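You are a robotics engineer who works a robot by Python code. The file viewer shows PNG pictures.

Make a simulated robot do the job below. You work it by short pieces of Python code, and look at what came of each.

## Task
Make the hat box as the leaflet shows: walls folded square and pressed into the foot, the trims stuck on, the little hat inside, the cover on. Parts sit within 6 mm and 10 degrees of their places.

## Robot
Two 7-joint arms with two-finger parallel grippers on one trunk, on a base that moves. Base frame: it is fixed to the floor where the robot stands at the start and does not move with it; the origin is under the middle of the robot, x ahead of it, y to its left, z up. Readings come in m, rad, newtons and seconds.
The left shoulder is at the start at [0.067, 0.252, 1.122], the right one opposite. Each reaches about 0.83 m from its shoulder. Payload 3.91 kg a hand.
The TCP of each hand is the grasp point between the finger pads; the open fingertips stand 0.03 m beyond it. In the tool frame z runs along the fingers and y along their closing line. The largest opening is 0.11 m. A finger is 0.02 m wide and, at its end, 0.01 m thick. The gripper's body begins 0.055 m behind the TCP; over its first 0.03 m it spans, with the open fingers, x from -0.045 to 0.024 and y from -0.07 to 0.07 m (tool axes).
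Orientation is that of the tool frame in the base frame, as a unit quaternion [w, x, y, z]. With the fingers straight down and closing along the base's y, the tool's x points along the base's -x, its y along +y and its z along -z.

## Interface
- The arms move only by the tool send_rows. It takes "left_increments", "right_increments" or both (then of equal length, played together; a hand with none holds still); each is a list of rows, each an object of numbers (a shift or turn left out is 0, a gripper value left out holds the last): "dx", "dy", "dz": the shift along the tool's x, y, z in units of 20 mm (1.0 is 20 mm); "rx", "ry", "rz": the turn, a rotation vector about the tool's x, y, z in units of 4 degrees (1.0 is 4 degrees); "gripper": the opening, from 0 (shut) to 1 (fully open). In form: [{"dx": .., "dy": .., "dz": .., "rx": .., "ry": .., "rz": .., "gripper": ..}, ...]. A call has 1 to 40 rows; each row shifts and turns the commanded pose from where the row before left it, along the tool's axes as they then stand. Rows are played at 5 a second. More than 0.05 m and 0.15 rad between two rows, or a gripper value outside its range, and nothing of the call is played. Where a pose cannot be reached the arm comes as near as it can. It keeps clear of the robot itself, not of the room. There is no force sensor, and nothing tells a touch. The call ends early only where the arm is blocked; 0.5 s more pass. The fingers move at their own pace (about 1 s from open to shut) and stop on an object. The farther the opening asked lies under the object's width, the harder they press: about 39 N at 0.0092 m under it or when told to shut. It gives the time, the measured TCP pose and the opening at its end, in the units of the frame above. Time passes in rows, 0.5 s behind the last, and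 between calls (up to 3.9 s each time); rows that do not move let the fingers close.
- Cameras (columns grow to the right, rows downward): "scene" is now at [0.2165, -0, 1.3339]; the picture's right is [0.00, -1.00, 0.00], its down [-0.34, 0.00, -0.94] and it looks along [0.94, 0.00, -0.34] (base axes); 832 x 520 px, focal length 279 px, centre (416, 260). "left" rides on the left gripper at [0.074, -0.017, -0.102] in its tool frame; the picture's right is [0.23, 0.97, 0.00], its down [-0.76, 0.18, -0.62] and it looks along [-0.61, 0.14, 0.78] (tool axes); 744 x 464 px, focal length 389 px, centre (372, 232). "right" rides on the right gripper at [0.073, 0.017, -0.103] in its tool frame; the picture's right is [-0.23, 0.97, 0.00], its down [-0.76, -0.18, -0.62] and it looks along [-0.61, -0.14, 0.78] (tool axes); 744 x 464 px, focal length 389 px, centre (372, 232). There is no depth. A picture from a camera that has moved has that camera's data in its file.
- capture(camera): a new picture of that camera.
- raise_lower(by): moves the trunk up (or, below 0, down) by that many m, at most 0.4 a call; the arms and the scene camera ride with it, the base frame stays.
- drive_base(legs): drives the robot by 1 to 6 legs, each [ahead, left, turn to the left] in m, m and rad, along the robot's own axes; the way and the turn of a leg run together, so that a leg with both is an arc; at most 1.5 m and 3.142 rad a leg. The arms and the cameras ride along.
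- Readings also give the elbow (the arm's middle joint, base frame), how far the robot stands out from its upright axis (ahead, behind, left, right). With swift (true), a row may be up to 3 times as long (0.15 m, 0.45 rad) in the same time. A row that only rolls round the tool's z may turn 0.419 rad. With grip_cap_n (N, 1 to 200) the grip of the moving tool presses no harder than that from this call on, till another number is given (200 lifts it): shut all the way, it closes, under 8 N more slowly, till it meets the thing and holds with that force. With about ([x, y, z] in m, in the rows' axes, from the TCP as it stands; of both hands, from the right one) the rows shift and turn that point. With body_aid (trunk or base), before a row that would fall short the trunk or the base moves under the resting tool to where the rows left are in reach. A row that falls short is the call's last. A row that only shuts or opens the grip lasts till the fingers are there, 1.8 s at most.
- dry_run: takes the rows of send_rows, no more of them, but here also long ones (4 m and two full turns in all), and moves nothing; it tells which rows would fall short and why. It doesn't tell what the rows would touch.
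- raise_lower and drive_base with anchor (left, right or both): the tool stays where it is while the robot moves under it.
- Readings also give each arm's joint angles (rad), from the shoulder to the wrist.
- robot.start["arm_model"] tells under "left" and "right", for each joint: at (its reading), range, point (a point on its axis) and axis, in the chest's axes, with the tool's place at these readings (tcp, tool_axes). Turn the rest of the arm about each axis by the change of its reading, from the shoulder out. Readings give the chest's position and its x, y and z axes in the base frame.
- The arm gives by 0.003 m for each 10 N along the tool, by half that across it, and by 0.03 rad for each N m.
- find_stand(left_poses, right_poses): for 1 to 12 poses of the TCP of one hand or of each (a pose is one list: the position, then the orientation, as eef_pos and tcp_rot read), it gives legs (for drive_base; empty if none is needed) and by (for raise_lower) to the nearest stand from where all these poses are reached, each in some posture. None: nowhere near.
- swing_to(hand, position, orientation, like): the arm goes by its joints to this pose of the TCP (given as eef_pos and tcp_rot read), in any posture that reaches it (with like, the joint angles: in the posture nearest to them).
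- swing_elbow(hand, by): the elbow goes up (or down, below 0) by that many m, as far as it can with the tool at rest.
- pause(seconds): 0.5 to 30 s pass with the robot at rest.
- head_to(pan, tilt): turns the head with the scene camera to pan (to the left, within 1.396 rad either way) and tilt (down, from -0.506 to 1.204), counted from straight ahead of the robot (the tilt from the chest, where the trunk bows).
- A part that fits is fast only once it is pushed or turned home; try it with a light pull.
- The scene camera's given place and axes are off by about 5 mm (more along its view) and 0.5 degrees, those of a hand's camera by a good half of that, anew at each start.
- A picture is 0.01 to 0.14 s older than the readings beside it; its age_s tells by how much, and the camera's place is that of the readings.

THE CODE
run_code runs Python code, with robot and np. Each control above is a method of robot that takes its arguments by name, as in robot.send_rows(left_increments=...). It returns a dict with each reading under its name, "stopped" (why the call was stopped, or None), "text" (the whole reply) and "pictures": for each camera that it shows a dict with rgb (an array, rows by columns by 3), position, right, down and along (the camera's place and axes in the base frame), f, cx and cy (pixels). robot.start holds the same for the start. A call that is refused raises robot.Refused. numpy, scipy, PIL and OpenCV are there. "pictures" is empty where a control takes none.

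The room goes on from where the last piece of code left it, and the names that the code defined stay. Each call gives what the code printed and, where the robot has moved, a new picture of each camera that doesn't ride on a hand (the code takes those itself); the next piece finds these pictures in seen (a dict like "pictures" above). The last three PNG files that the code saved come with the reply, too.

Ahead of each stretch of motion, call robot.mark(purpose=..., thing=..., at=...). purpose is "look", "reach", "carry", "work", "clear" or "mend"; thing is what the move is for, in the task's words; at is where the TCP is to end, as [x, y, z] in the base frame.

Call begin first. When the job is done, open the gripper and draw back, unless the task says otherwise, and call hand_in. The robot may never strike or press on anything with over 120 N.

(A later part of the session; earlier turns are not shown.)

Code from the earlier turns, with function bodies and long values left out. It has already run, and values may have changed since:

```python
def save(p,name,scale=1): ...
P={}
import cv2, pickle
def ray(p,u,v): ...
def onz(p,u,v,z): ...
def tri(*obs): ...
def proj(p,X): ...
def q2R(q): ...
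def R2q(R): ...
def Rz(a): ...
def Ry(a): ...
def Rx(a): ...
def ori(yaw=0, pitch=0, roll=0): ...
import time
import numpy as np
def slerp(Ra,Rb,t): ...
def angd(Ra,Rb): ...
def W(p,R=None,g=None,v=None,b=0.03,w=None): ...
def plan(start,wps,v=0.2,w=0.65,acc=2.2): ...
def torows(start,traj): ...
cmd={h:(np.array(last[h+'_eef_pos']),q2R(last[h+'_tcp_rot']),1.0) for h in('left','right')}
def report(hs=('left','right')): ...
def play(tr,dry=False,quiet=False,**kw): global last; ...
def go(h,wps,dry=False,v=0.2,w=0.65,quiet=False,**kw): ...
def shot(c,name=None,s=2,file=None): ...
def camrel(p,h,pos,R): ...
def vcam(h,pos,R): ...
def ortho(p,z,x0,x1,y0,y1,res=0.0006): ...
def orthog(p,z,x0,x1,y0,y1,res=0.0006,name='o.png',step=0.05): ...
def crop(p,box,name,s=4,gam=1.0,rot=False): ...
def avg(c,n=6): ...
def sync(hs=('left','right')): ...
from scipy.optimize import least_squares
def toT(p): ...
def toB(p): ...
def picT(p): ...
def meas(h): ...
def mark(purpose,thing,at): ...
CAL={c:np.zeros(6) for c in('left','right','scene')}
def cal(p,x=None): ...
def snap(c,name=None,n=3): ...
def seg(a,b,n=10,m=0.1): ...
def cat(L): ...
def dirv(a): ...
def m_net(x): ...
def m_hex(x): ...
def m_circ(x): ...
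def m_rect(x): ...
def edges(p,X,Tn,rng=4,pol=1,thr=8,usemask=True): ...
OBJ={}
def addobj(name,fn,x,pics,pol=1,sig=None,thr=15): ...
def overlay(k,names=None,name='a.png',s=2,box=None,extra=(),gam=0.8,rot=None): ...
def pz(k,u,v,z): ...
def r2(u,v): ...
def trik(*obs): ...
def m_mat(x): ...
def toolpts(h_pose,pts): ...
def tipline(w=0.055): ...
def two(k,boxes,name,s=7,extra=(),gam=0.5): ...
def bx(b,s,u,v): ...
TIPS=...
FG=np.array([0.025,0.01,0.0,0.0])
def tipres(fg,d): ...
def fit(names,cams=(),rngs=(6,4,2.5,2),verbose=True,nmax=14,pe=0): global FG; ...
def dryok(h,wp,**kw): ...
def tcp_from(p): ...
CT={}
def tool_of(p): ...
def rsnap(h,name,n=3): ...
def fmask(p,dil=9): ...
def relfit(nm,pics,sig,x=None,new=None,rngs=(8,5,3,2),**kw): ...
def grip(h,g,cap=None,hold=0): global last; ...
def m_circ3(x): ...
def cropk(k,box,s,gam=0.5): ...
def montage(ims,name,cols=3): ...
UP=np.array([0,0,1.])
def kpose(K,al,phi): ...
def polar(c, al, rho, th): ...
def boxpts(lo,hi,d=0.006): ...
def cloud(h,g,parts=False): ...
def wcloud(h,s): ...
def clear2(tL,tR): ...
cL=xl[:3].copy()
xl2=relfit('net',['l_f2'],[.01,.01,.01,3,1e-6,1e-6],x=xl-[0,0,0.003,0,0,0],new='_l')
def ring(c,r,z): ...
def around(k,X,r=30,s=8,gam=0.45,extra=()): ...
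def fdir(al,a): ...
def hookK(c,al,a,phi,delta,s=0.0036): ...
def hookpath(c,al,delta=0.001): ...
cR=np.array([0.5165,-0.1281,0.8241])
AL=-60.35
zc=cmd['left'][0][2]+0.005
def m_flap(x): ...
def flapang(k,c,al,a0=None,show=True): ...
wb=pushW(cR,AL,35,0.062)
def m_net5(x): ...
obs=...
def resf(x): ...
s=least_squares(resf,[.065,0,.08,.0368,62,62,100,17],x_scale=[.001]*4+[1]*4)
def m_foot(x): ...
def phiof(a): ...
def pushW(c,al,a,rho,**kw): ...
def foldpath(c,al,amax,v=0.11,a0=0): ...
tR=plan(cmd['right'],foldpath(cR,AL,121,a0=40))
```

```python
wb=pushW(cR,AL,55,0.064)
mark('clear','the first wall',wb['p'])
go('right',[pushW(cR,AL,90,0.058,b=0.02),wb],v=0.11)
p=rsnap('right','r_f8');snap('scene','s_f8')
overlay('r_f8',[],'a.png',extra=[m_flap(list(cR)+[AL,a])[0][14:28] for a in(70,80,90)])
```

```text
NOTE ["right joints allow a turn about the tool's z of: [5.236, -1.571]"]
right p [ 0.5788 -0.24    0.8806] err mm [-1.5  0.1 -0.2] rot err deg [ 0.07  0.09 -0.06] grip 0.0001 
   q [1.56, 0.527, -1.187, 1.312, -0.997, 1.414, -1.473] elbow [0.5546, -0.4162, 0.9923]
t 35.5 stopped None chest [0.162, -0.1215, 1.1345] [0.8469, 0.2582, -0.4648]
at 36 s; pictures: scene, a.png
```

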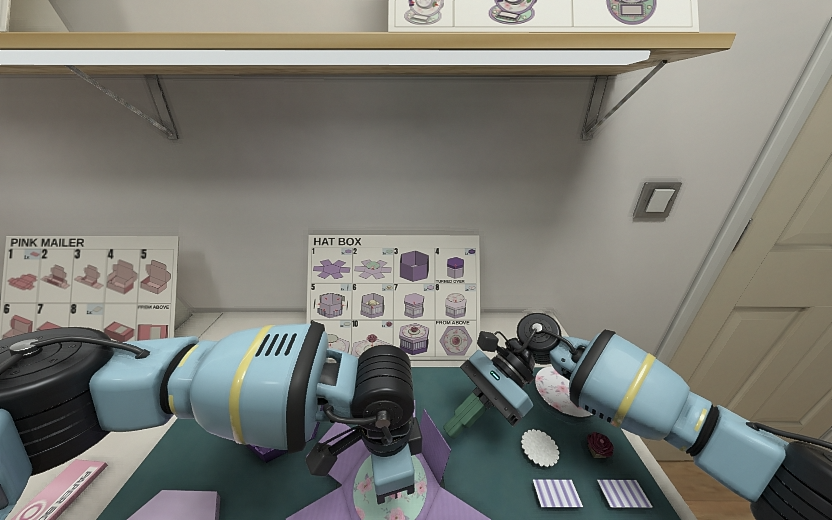

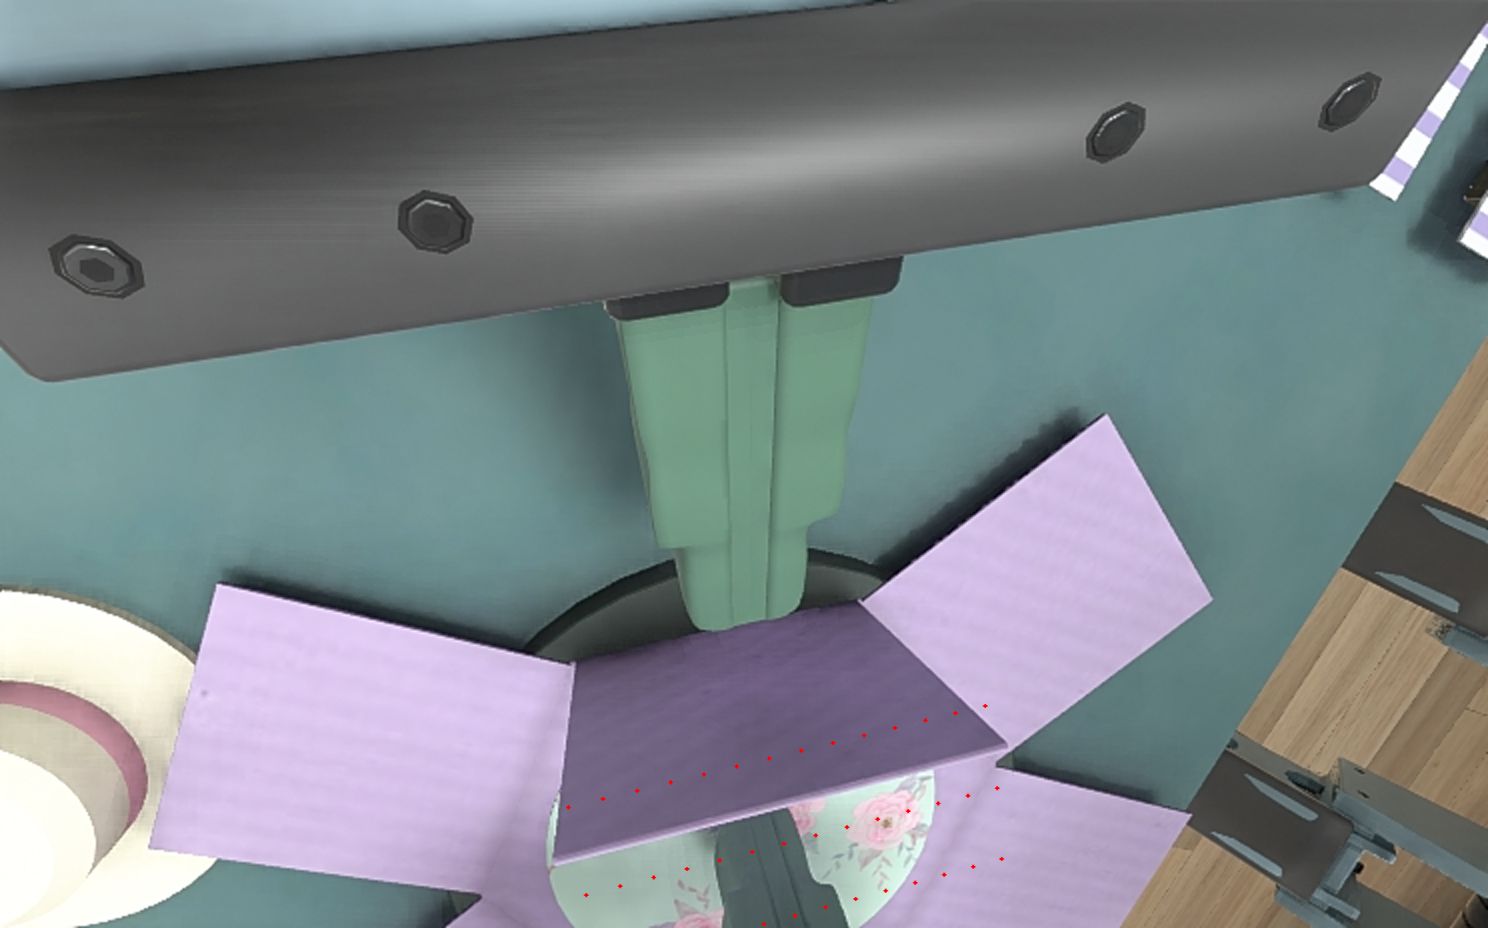

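```python
def rb(box,s,x,y): return np.array([box[2]-(x+0.5)/s-0.5,box[3]-(y+0.5)/s-0.5])
b2=(215,160,395,310);b1=(235,180,410,310)
# vertex azimuths: 0 far, 60 far-left, 120 near-left, 180 near, 240 near-right, 300 far-right
FO=[('left2',b2,'top',[(60,178,283),(120,207,707),(180,832,954),(240,1326,677),(300,1152,260)]),
('left2',b2,'bot',[(120,204,827),(180,799,1072),(240,1270,803)]),('left2',b2,'in',[(0,619,215),(300,1106,375)]),('left2',b2,'ch',[(0,629,135),(300,1130,293)]),
('left1',b1,'top',[(60,114,300),(120,306,707),(180,970,803),(240,1287,455)]),('left1',b1,'bot',[(120,305,826),(180,936,923),(240,1246,583)]),('left1',b1,'in',[(0,471,158),(300,968,224)])]
def resf(x):
    cx,cy,yaw,ao,zt,zb,ai,zi,zc_,d1,d2,d3=x;R=[]
    for k,b,kind,pts in FO:
        a,z={'top':(ao,zt),'bot':(ao,zb),'in':(ai,zi),'ch':(ai,zc_)}[kind]
        for az,u,v in pts:
            X=np.array([cx,cy,z])+dirv(az+yaw)*a/np.cos(np.pi/6)+(np.array([d1,d2,d3]) if k=='left1' else 0)
            R.append(proj(cal(P[k]),X)-rb(b,8,u,v))
    return np.concatenate(R+[np.array([d1,d2,d3])/0.003,[(zi-zb-0.0015)/0.001]])
s=least_squares(resf,[.63,.087,0,.0695,.8355,.813,.067,.8145,.83,0,0,0],x_scale=[.001,.001,1]+[.001]*9);print(s.x,np.round(s.fun,1))
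overlay('left0',[],'a.png',9,(375,115,510,250));overlay('scene4',[],'b.png',11,(225,368,335,468))
```

```text
[ 0.6307  0.0859  1.0403  0.0687  0.8381  0.8152  0.0664  0.8176  0.8334 -0.0009  0.0004 -0.0008] [ 0.   0.5 -0.   0.2  0.1  0.2  0.4 -0.4 -0.4 -0.4  0.2  0.1  0.1  0.2 -0.3  0.3  0.5 -0.3 -0.2 -0.5  0.2  0.1 -0.5 -0.3  0.2 -0.1 -0.4  0.1  0.1
  0.  -0.2 -0.1 -0.1 -0.2 -0.2  0.1 -0.2  0.7  0.5 -0.4  0.4  0.  -0.3  0.1 -0.3  0.8]
at 36 s; pictures: a.png, b.png
```

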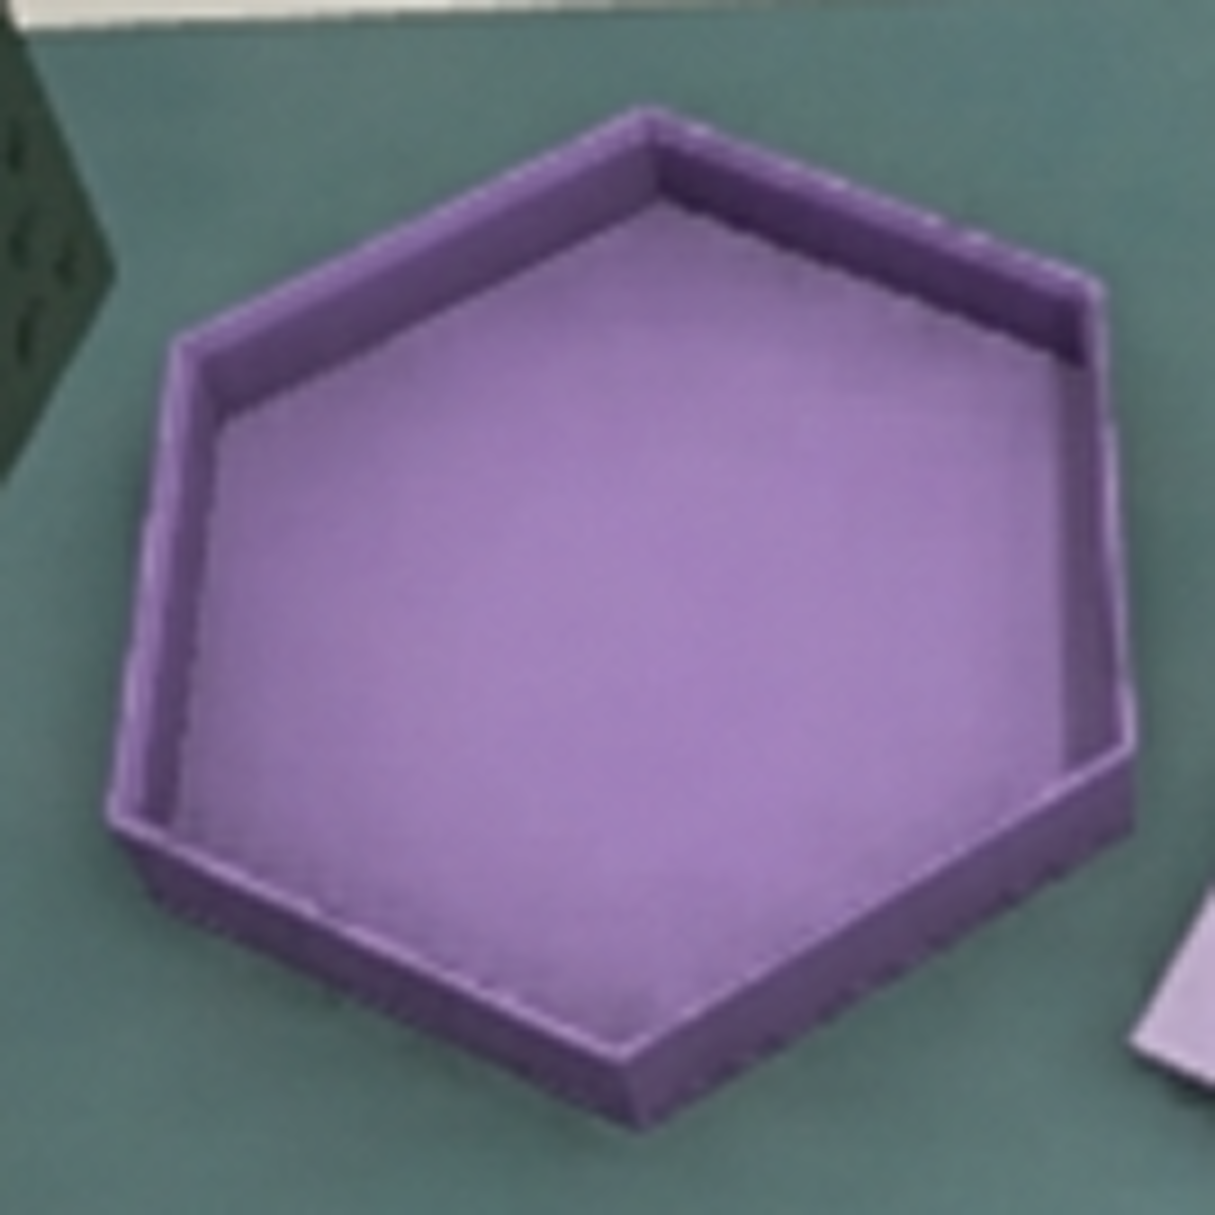

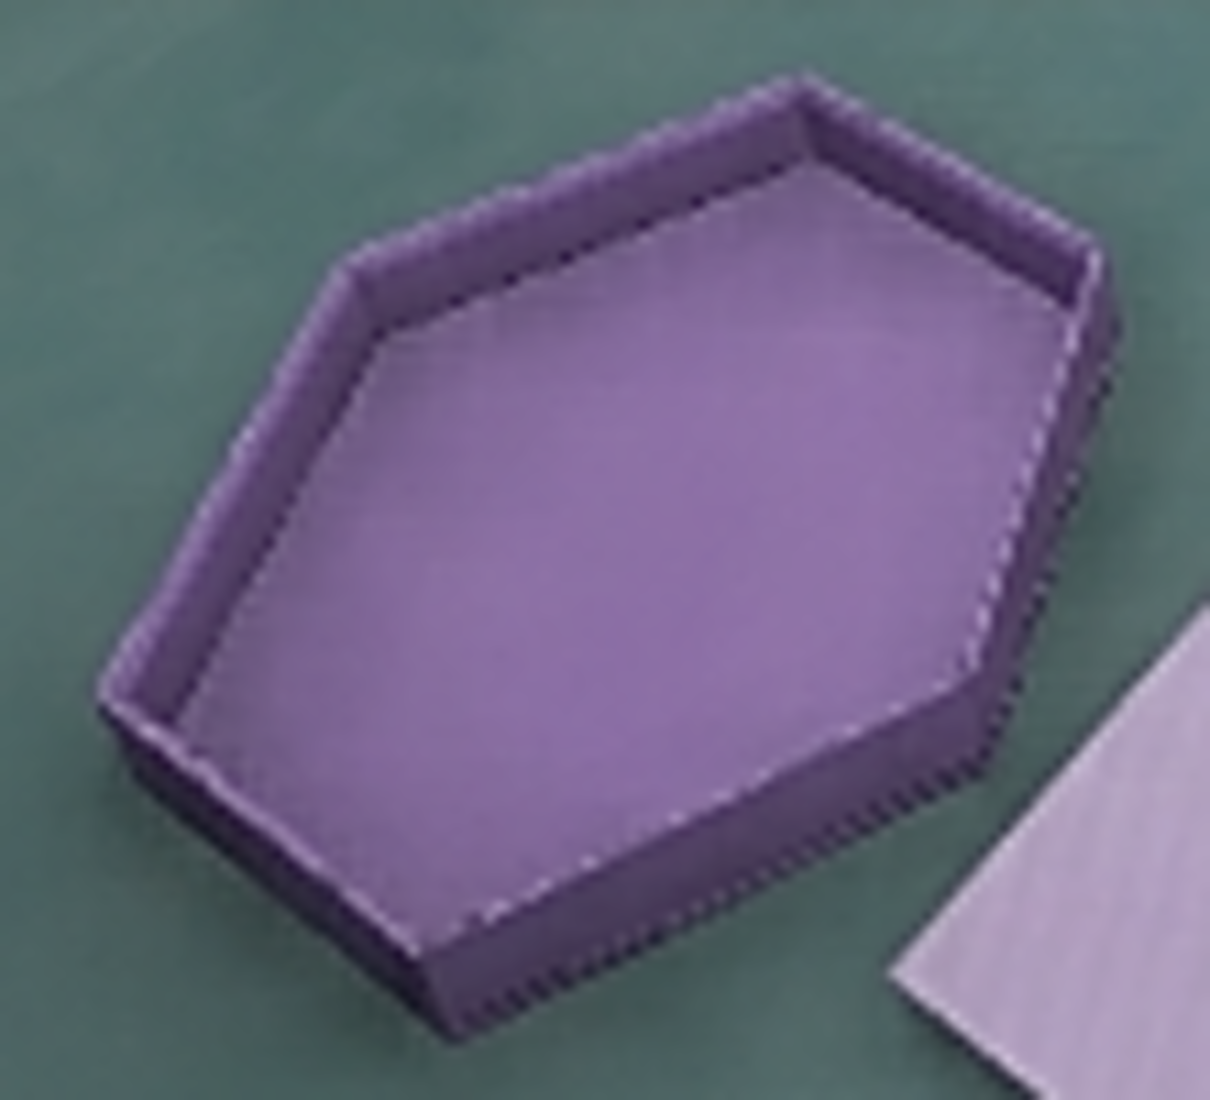

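```python
PSI=-68
holdp=np.array([cL[0],cL[1],0])+0.015*dirv(120)
def HP(dz,p=None): 
    p=holdp if p is None else p
    return np.array([p[0],p[1],zc+dz])
tL=plan(cmd['left'],[W(HP(0.003,cL),b=0.002),W(HP(0.003),ori(PSI),b=0.002),W(HP(-0.003))],0.04)
def phiof(a): return float(np.interp(a,[17,40,80,110,138],[48,56,62,64,62]))
tR=plan(cmd['right'],foldpath(cR,AL,138,a0=40)[1:])
tR=[cmd['right']]*(len(tL)-1)+tR
print(len(tL),clear2(tL,tR))
r=play({'left':tL,'right':tR},dry=True)
if 'every row' in r['text']:
    mark('work','the first wall: crease it',tR[-1][0])
    play({'left':tL,'right':tR})
    p=rsnap('right','r_f9');p=rsnap('left','l_f9')
    overlay('r_f9',[],'a.png');overlay('l_f9',[],'b.png')
```

```text
6 [60 63 70 77 77 70 56 37 26 27 27]
11 rows; dry: every row is in reach
NOTE ["left joints allow a turn about the tool's z of: [0.175, -5.934]", "right joints allow a turn about the tool's z of: [5.236, -1.745]"]
left p [ 0.5069 -0.114   0.8505] err mm [-1.1  0.9  2.8] rot err deg [ 0.33 -0.15  0.33] grip 0.0001 
   q [1.976, 0.384, -1.742, 1.864, -1.703, 1.405, -2.826] elbow [0.3828, 0.3121, 1.0954]
right p [ 0.5441 -0.1797  0.8767] err mm [ 1.8 -6.3  4.2] rot err deg [ 0.14  0.18 -0.2 ] grip 0.0001 
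   q [1.503, 0.464, -1.194, 1.424, -1.016, 1.281, -1.381] elbow [0.5449, -0.3984, 0.975]
t 38.1 stopped None chest [0.162, -0.1233, 1.1348] [0.847, 0.2583, -0.4645]
at 38 s; pictures: scene, a.png, b.png
```

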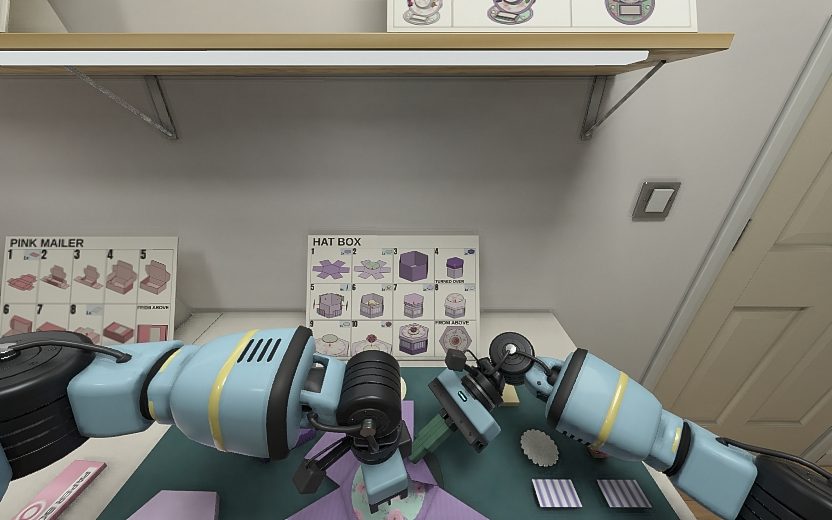

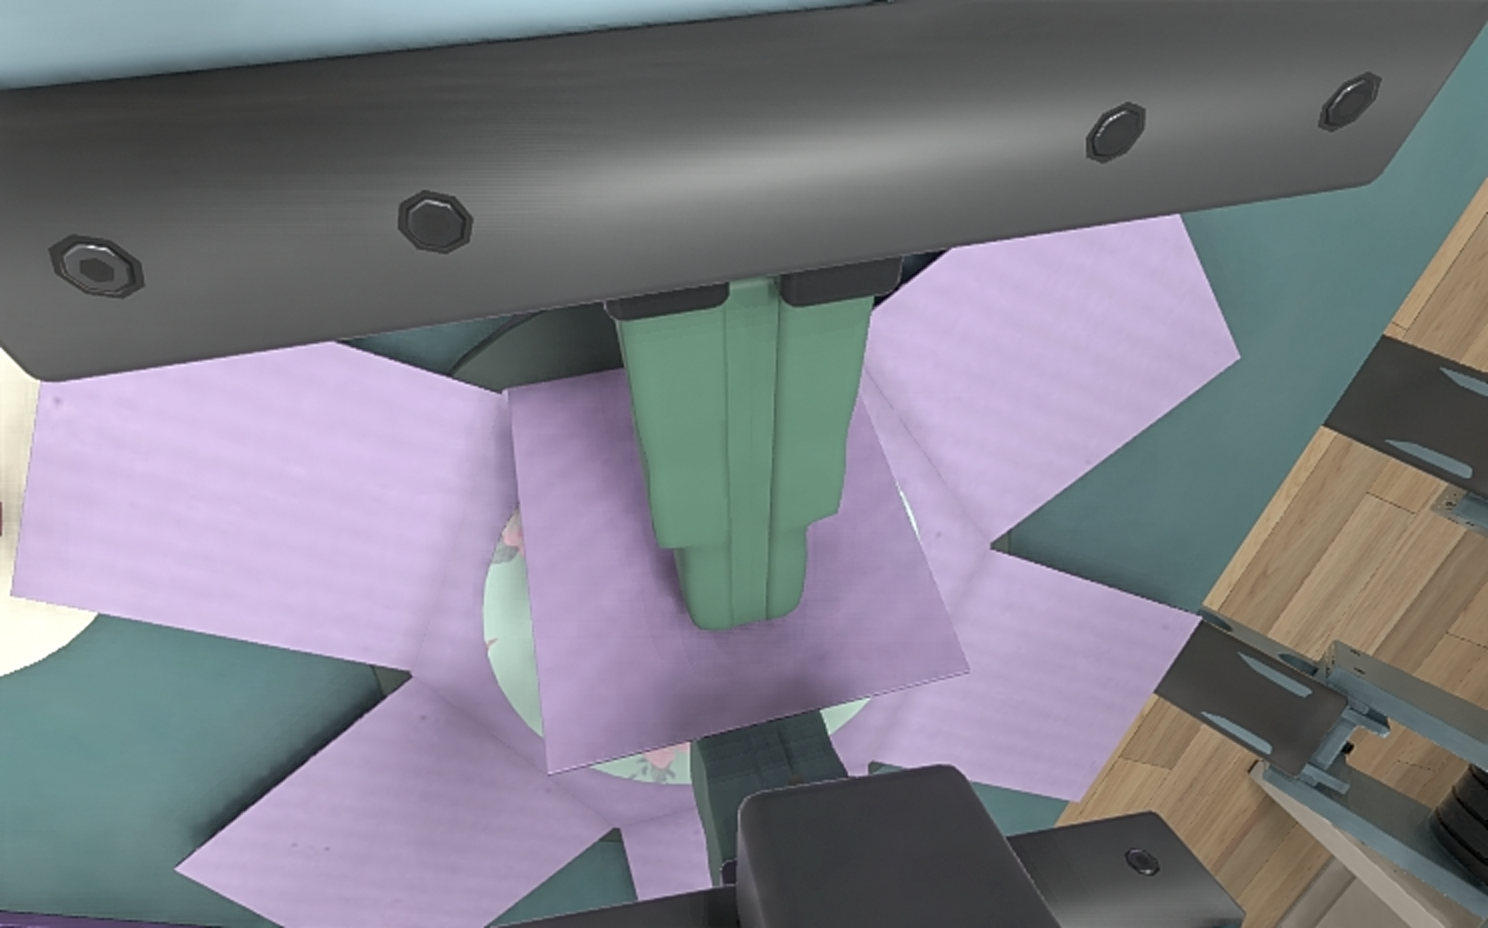

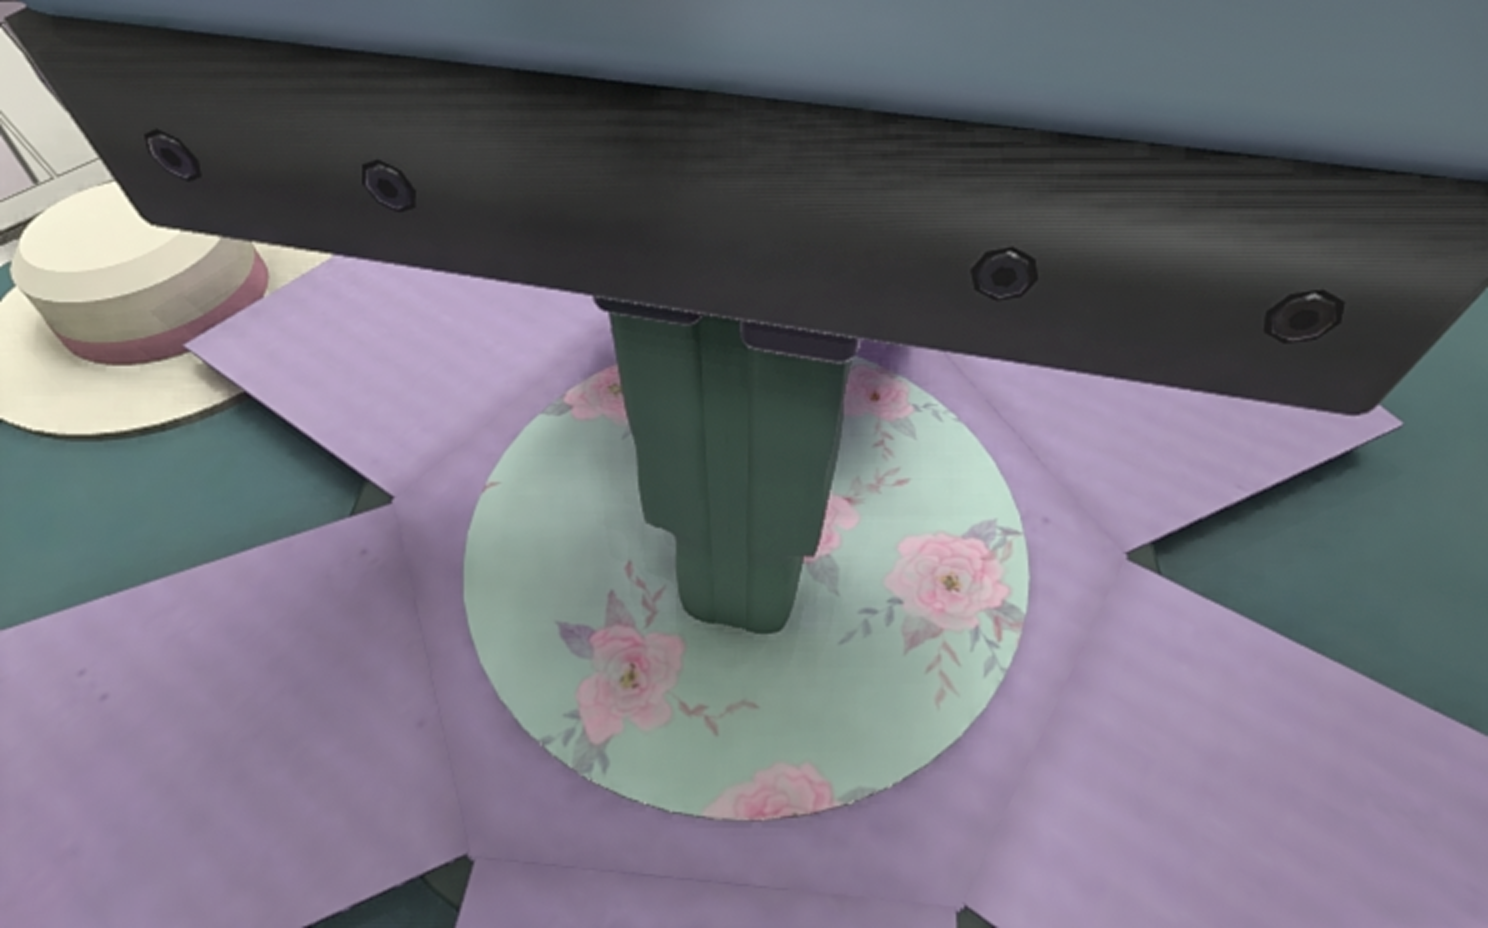

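```python
wb=pushW(cR,AL,55,0.064)
mark('clear','the first wall',wb['p'])
go('right',[pushW(cR,AL,115,0.060,b=0.01),pushW(cR,AL,90,0.060,b=0.02),wb],v=0.11)
p=rsnap('right','r_f10');snap('scene','s_f10');p=rsnap('left','l_f10')
a=relfit('net',['r_f8'],[.01,.01,.01,3,1e-6,1e-6],x=list(cR)+[-.35,.1449,.0369],fn=m_net5,rngs=(6,4,3,2))
b=relfit('net',['r_f10'],[.01,.01,.01,3,1e-6,1e-6],x=a,fn=m_net5,rngs=(10,6,4,3,2))
xl3=relfit('net',['l_f10'],[.01,.01,.01,3,1e-6,1e-6],x=xl2+[-.001,.002,0.002,0,0,0],fn=m_net5,new='_l',rngs=(10,6,4,3,2))
overlay('r_f10',['_r'],'a.png',extra=[m_flap(list(cR+(b-a)[:3])+[AL,a_])[0][14:28] for a_ in(70,80,90)])
```

```text
NOTE ["right joints allow a turn about the tool's z of: [5.236, -1.571]"]
right p [ 0.5793 -0.2406  0.8797] err mm [-1.  -0.4 -1.1] rot err deg [-0.18 -0.23 -0.05] grip 0.0001 
   q [1.569, 0.531, -1.197, 1.318, -0.993, 1.407, -1.473] elbow [0.5532, -0.4165, 0.9943]
t 39.8 stopped None chest [0.1629, -0.1224, 1.1346] [0.8464, 0.258, -0.4659]
_r [ 0.5178 -0.1308  0.8223 -0.2449  0.1449  0.0369] r_f8:73/0.22
_r [ 0.5157 -0.1279  0.8219  0.1476  0.1449  0.0369] r_f10:72/0.27
_l [ 0.5152 -0.1267  0.8209 -0.0492  0.1449  0.0369] l_f10:40/0.19
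at 40 s; pictures: scene, a.png
```

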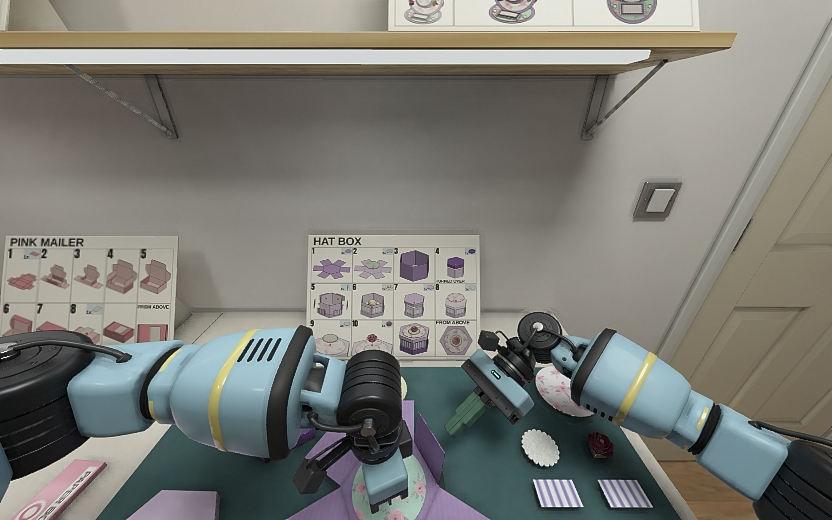

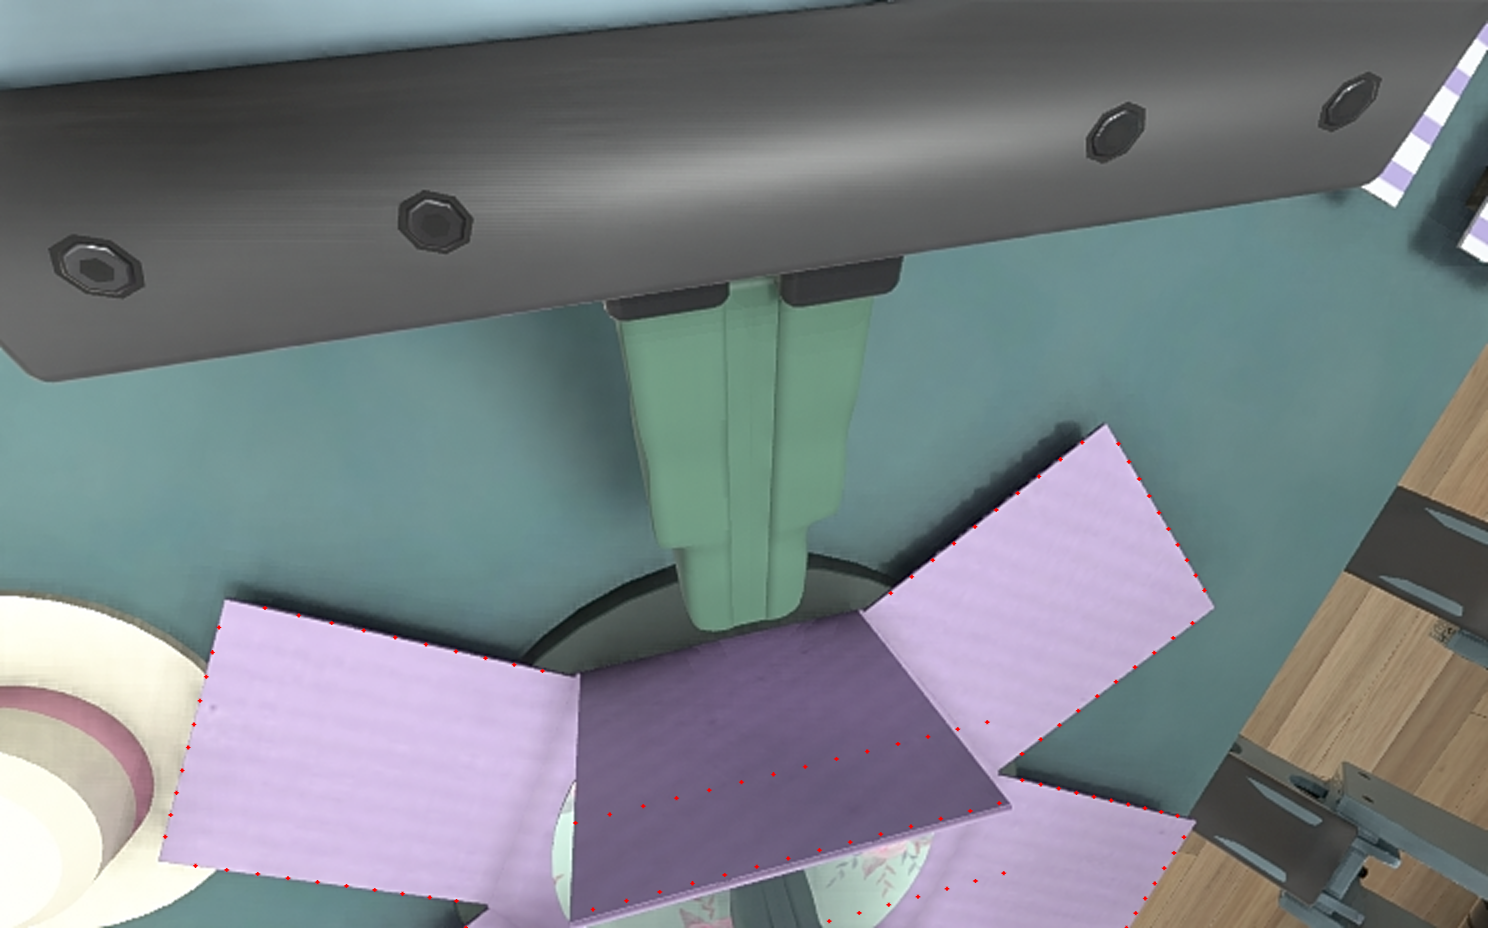

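```python
CAL_old={k:v.copy() for k,v in CAL.items()};FG_old=FG.copy()
for k in('r_f3','r_f4','r_f5','r_f6','r_f7','r_f8'):P[k]['excl']=True
OBJ['net']['pics']=['left0','left1','left2','right0','right2','scene3','scene4','scene5','r_g5','r_g7','r_f1','r_f2','l_f1','r_f3','r_f4','r_f5','r_f6','r_f7','r_f8']
def selnet(X,Tn,q,i):
    out=np.cross(Tn,UP);m=((q['position']-X)*out).sum(1)<0.25*(q['position']-X)[:,2]   # edges whose side face is (nearly) hidden
    if q.get('excl'):m&=(i<150)
    return m
OBJ['net']['sel']=selnet
OBJ['green']['pics']=['right0','right2','scene3','scene4','r_g1','r_g2']
OBJ['pink']['pics']=['left0','right2','scene3','scene4','scene5','r_g1']
base=['net','cover','green','pink','p0','p1','p2','p3','p4','p5','hatbrim','doily']
OBJ['p0']['pics']+=['r_f1']
t0=time.time()
fit(base,cams=('left','right','scene'),rngs=(5,3),pe=2);print(time.time()-t0)
```

```text
net [ 0.5159 -0.1267  0.8194 -0.3237  0.1451  0.0368] left0:107/0.10 left1:20/0.07 left2:40/0.03 right0:81/0.08 right2:95/0.06 scene3:119/0.05 scene4:82/0.05 scene5:82/0.04 r_g5:22/0.04 r_g7:14/0.05 r_f1:22/0.04 r_f2:22/0.06 l_f1:36/0.05 r_f3:15/0.03 r_f4:57/0.14 r_f5:34/0.10 r_f6:16/0.06 r_f7:43/0.13 r_f8:35/0.11
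cover [ 0.4357  0.1731  0.825  -1.4473  0.0718] left0:37/0.04 left1:46/0.03 left2:46/0.03 scene3:22/0.04 scene4:21/0.08
green [ 0.6854 -0.3431  0.8208  0.0562] right2:56/0.12 scene3:58/0.09 scene4:60/0.09 r_g1:60/0.13 r_g2:43/0.17
pink [ 0.6849 -0.4784  0.8205  0.0602] left0:14/0.08 right2:51/0.11 scene3:59/0.10 scene4:59/0.12 scene5:54/0.13 r_g1:46/0.14
p0 [ 0.5054 -0.3773  0.8206 -0.2247  0.0344  0.0608] left0:40/0.09 right0:40/0.14 right2:40/0.09 scene3:40/0.08 scene4:38/0.10 scene5:40/0.06 r_f1:20/0.07
p1 [ 0.4454 -0.3769  0.8205 -0.3195  0.0346  0.0608] left0:21/0.06 right0:40/0.14 right2:40/0.09 scene3:40/0.04
p2 [ 0.3853 -0.3765  0.8205 -0.2644  0.0346  0.0607] right0:40/0.14 right2:40/0.08 scene3:40/0.04
p3 [ 0.5048 -0.4775  0.8205 -0.2131  0.0348  0.061 ] right0:40/0.09 right2:40/0.07 scene3:40/0.08 scene5:40/0.06
p4 [ 0.4448 -0.4772  0.8203 -0.2451  0.0348  0.061 ] right0:40/0.10 right2:40/0.09 scene3:40/0.08
p5 [ 0.3847 -0.4768  0.8204 -0.3044  0.0346  0.061 ] right0:40/0.10 right2:40/0.09 scene3:25/0.06
hatbrim [ 0.6926 -0.0993  0.8111  0.0482] left0:49/0.04 scene3:49/0.06 scene4:49/0.04 right2:27/0.12 scene5:49/0.06
doily [ 0.5705 -0.3777  0.8214  0.0298] left0:59/0.36 right0:60/0.15 scene3:60/0.08 scene4:60/0.23 right2:60/0.23 scene5:60/0.22
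left mm [-0.356  -2.5553  1.5527] deg [-0.1619 -0.0715 -0.06  ]
right mm [-1.0101 -1.925   8.1845] deg [-0.2225 -0.0432  0.2138]
scene mm [0.0096 4.2655 8.8172] deg [-0.0927  0.1287  0.0275]
finger [0.0287 0.0096 0.0004 0.0002] [ 0.1 -0.1 -0.  -0.4 -0.2 -0.  -0.1  0.5 -0.   0.3  0.1 -0.1 -0.  -0.   0.  -0.1 -0.3 -0.2  0.2 -0.4 -0.1  0.5]
l_f1 [ 0.67 -0.7  -0.01  1.42  1.67 -0.93]
left0 [ 0.15  0.34 -0.26 -0.44  0.91 -1.78]
left1 [-0.09  0.55 -0.06 -1.65  0.18 -1.9 ]
left2 [-0.01 -0.11  0.08  0.07 -1.13  0.85]
r_f1 [ 0.33  0.1   0.55 -0.77  0.08  1.51]
r_f2 [-0.14 -0.2   0.24  0.28  0.63  0.2 ]
r_f3 [ 0.27 -0.02 -0.02  0.18  1.1   0.62]
r_f4 [-0.08 -0.06  0.34 -0.32  0.54  2.  ]
r_f5 [-0.27 -0.39  0.36 -0.02  1.08  0.95]
r_f6 [-0.04  0.15 -0.53  0.66 -0.25  0.79]
r_f7 [-0.14  0.11 -0.2  -2.29 -1.33  0.87]
r_f8 [-0.05 -0.34  0.22  0.3   1.65  0.93]
r_g1 [-0.4  -0.36  0.75  0.16  0.3  -0.76]
r_g2 [ 0.12  0.34 -0.03  1.14 -0.13 -0.25]
r_g5 [-0.18 -0.53 -0.54  0.57 -2.01 -0.43]
r_g7 [ 0.32  0.23 -1.3   0.42 -0.43 -1.64]
right0 [-0.41  0.21 -0.2  -0.37 -0.69 -1.97]
right2 [-0.    0.26  0.5  -0.47 -2.12 -0.33]
scene3 [ 0.37  0.21  0.21  0.54  0.34 -0.18]
scene4 [ 0.04  0.03  0.07 -0.17  0.66 -1.14]
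scene5 [ 0.24 -0.09  0.2  -0.34  1.04 -1.01]
110.54294610023499
at 40 s; pictures: none, as the robot has not moved
```

```python
for (k,pose,w_,_) in TIPS[:2]:
    q=cal(P[k]);h=P[k]['cam'];R=pose[1]
    CT[h]=dict(t=R.T@(q['position']-pose[0]),M=R.T@np.stack([q['right'],q['down'],q['along']],1))
    print(h,CT[h]['t'])
def fmask(p,dil=9):
    h=p['cam'];c=CT[h];q=dict(position=c['t'],right=c['M'][:,0],down=c['M'][:,1],along=c['M'][:,2],f=389.1,cx=371.5,cy=231.5)
    m=np.zeros((464,744),np.uint8);w=p['grip']/2
    for s in(-1,1):
        for (z0,z1,t0,t1) in((0.029,0.001,0.0095,0.0115),(0.001,-0.051,0.016,0.017)):
            pts=np.array([[x,s*(w+y),z] for x in(-.0102,.0102) for z,t in((z0,t0),(z1,t1)) for y in(0,t)])
            cv2.fillConvexPoly(m,cv2.convexHull(proj(q,pts).round().astype(np.int32)),1)
    poly={'left':[(0,500),(60,470),(180,490),(320,540),(1330,690),(1488,900),(1488,928),(0,928)],'right':[(0,780),(120,700),(395,690),(1360,520),(1488,500),(1488,928),(0,928)]}[h]
    cv2.fillPoly(m,[(np.array(poly)/2).astype(np.int32)],1)
    return cv2.dilate(m,np.ones((dil,dil)))
n0=OBJ['net']['x'].copy()
for k in('r_f9','r_f10','l_f9','l_f10'):P[k]['excl']=True
obs={'r_f3':[None,(941,849),(531,657),(952,568)],'r_f4':[(529,463),None,(539,779),(991,675)],'r_f5':[(563,628),(862,566),(519,700),(987,596)],'r_f6':[(585,771),(891,698),(539,886),(1041,755)],
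'r_f7':[(508,393),None,(543,771),(967,670)],'r_f8':[(574,662),(859,600),(553,862),(1006,745)],'r_f9':[(508,389),None,(548,773),(969,671)],'r_f10':[(580,673),(860,610),(571,921),(1011,805)]}
for k in obs: relfit('net',[k],[.003,.003,.002 if k!='r_f9' else .01,1,1e-6,1e-6],x=n0+([-.001,.002,0,0,0,0] if k=='r_f10' else [-.003,.008,-.004,0,0,0] if k=='r_f9' else 0),new='_n'+k,rngs=(8,4,3,2))
def resf(x):
    rh,zh,Lf,hw=x[:4];R=[]
    for j,(k,pts) in enumerate(obs.items()):
        n=OBJ['_n'+k]['x'];al=n[3]-60;H=n[:3]+dirv(al)*rh+UP*zh;t=dirv(al+90)*hw;B=H+Lf*fdir(al,x[4+j])
        for X,uv in zip([H+t,H-t,B+t,B-t],pts):
            if uv:R.append(proj(cal(P[k]),X)-np.array(r2(*uv)))
    return np.concatenate(R)
s=least_squares(resf,[.065,0,.08,.0368,17,100,62,62,120,75,125,82],x_scale=[.001]*4+[1]*8);print(s.x,np.round(s.fun,1))
x=relfit('green',['l_f2'],[.01,.01,.01,1e-6],x=list(n0[:3]+[0,-.001,-0.004])+[0.056],pol=0,thr=4,new='_g');print('tip',P['l_f2']['cmd'][0][2]-x[2])
xl3=relfit('net',['l_f10'],[.01,.01,.01,3,1e-6,1e-6],x=n0+[-.001,.001,-0.003,0,0,0],new='_l',rngs=(10,6,4,3,2))
```

```text
left [ 0.0733 -0.0173 -0.1004]
right [ 0.0717  0.015  -0.095 ]
_nr_f3 [ 0.5153 -0.1269  0.8196 -0.2044  0.1451  0.0368] r_f3:15/0.04
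_nr_f4 [ 0.5159 -0.1268  0.8197 -0.1983  0.1451  0.0368] r_f4:61/0.18
_nr_f5 [ 0.5161 -0.1272  0.8197 -0.237   0.1451  0.0368] r_f5:44/0.14
_nr_f6 [ 0.5159 -0.1268  0.8185 -0.3092  0.1451  0.0368] r_f6:26/0.18
_nr_f7 [ 0.5161 -0.1259  0.8193 -0.2755  0.1451  0.0368] r_f7:45/0.15
_nr_f8 [ 0.5158 -0.1273  0.8196 -0.3026  0.1451  0.0368] r_f8:42/0.18
_nr_f9 [ 0.5117 -0.1193  0.8142  0.0278  0.1451  0.0368] r_f9:59/0.31
_nr_f10 [ 0.5138 -0.1245  0.8193  0.1155  0.1451  0.0368] r_f10:42/0.13
[  0.065   -0.0011   0.079    0.0372  18.8639 103.0453  65.9438  64.1954 122.8523  78.8492 126.4921  84.7588] [ 0.5 -0.9  1.4 -0.3  0.4  0.2 -0.5 -0.5  1.3 -0.9 -0.2  0.3 -1.6  0.5  4.6 -0.1  1.1 -0.4  0.1  0.2 -1.6 -0.1  1.3 -0.3 -0.2  0.1 -1.5  0.3  0.6
 -0.1 -0.1  0.9  1.   0.3 -0.8  0.   0.2 -0.1 -0.6  0.5 -1.6 -0.2  0.5 -0.9 -0.4  0.6  0.8  0.7  0.2 -0.7 -0.1 -0.5  1.1 -1.  -0.6  0.8]
_g [ 0.5157 -0.1275  0.815   0.056 ] l_f2:47/0.08
tip 0.030666361348529847
_l [ 0.5138 -0.1261  0.8177 -0.2886  0.1451  0.0368] l_f10:19/0.11
at 40 s; pictures: none, as the robot has not moved
```

```python
FT=0.0303;KT=np.array([0.0096,0,0.0298])
def cloud(h,g,parts=False):
    w=g*0.055;sy=-1 if h=='left' else 1;F=[]
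    for s in(-1,1):
        for lo,hi in(((-.0096,w,0.001),(.0096,w+.010,0.030)),((-.0096,w,-0.051),(.0096,w+.016,0.001))):
            b=boxpts(np.array(lo),np.array(hi),0.004);b[:,1]*=s;F.append(b)
    B=[boxpts(np.array([-.024,-.057,-.105]),np.array([.024,.057,-.051])),boxpts(np.array([-.047,-.03,-.105]),np.array([0,.03,-.053])),boxpts(np.array([-.012,-w-.016,-.08]),np.array([.012,w+.016,-.051]))]
    C=[boxpts(np.array([.05,sy*.017-.028,-.135]),np.array([.105,sy*.017+.028,-.079]))]
    Wr=np.array([[.052*np.cos(a),.052*np.sin(a),z] for a in np.linspace(0,6.28,36) for z in np.arange(-.105,-.25,-.008)])
    if parts:return np.concatenate(F),np.concatenate(B+C+[Wr])
    return np.concatenate(F+B+C+[Wr])
TTL=np.array([0.5157,-0.1274,0]) # turntable axis, in the left hand's commands
def turnL(start,deg,c=None,n=None,dz=None):
    c=TTL if c is None else c;n=n or int(np.ceil(abs(deg)/7.2))+1;out=[]
    tt=np.linspace(0,1,201);v=np.minimum(1,np.minimum(tt,1-tt)/0.2+0.1);s=np.concatenate([[0],np.cumsum(v[1:])]);s/=s[-1]
    for k in range(1,n+1):
        f=np.interp(k/n,tt,s);Q=Rz(deg*f);out.append((c+Q@(start[0]-c)+UP*(dz or 0)*min(1,k/2),Q@start[1],start[2]))
    return out
cR=np.array([0.5158,-0.1269,0.8195]);AL=-60.0
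def prehook(c,al): return kpose(polar(c,al,0.093,2),al,18)
def retreat(c,al):
    p,R=prehook(c,al);return [W(p+UP*0.014-dirv(al)*0.002,ori(al,-28),b=0.008),W(p,R)]
tL=turnL(cmd['left'],60,n=10,dz=0.0005)
tR=plan(cmd['right'],retreat(cR,AL),0.1,0.5)
print(len(tR),clear2(tL,tR));print(np.round([np.degrees(angd(a[1],b[1])) for a,b in zip(tL,tL[1:])],1))
mark('work','the net: turn it to the next wall',tR[-1][0])
play({'left':tL,'right':tR})
p=rsnap('right','r_w2');p=rsnap('left','l_w2')
overlay('r_w2',[],'a.png',extra=[m_net(n0)[0]]);overlay('l_w2',[],'b.png')
```

```text
10 [74 82 90 91 86 81 75 65 56 51]
[6.1 7.2 7.2 7.2 7.2 7.2 7.2 5.9 2.4]
NOTE ["left joints allow a turn about the tool's z of: [1.222, -4.887]", "right joints allow a turn about the tool's z of: [4.189, -1.745]"]
left p [ 0.5014 -0.1269  0.8508] err mm [0.4 0.9 2.6] rot err deg [ 0.2  -0.16  0.06] grip 0.0001 
   q [1.927, 0.351, -1.693, 1.857, -1.733, 1.452, -1.758] elbow [0.3864, 0.3011, 1.0828]
right p [ 0.6048 -0.2795  0.8469] err mm [ 0.9  0.  -0.6] rot err deg [-0.1   0.17 -0.23] grip 0.0001 
   q [1.777, 0.532, -1.45, 1.477, -1.513, 1.408, -1.187] elbow [0.5714, -0.4079, 1.0477]
t 42.2 stopped None chest [0.1622, -0.1206, 1.1376] [0.8476, 0.2584, -0.4635]
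at 42 s; pictures: scene, a.png, b.png
```

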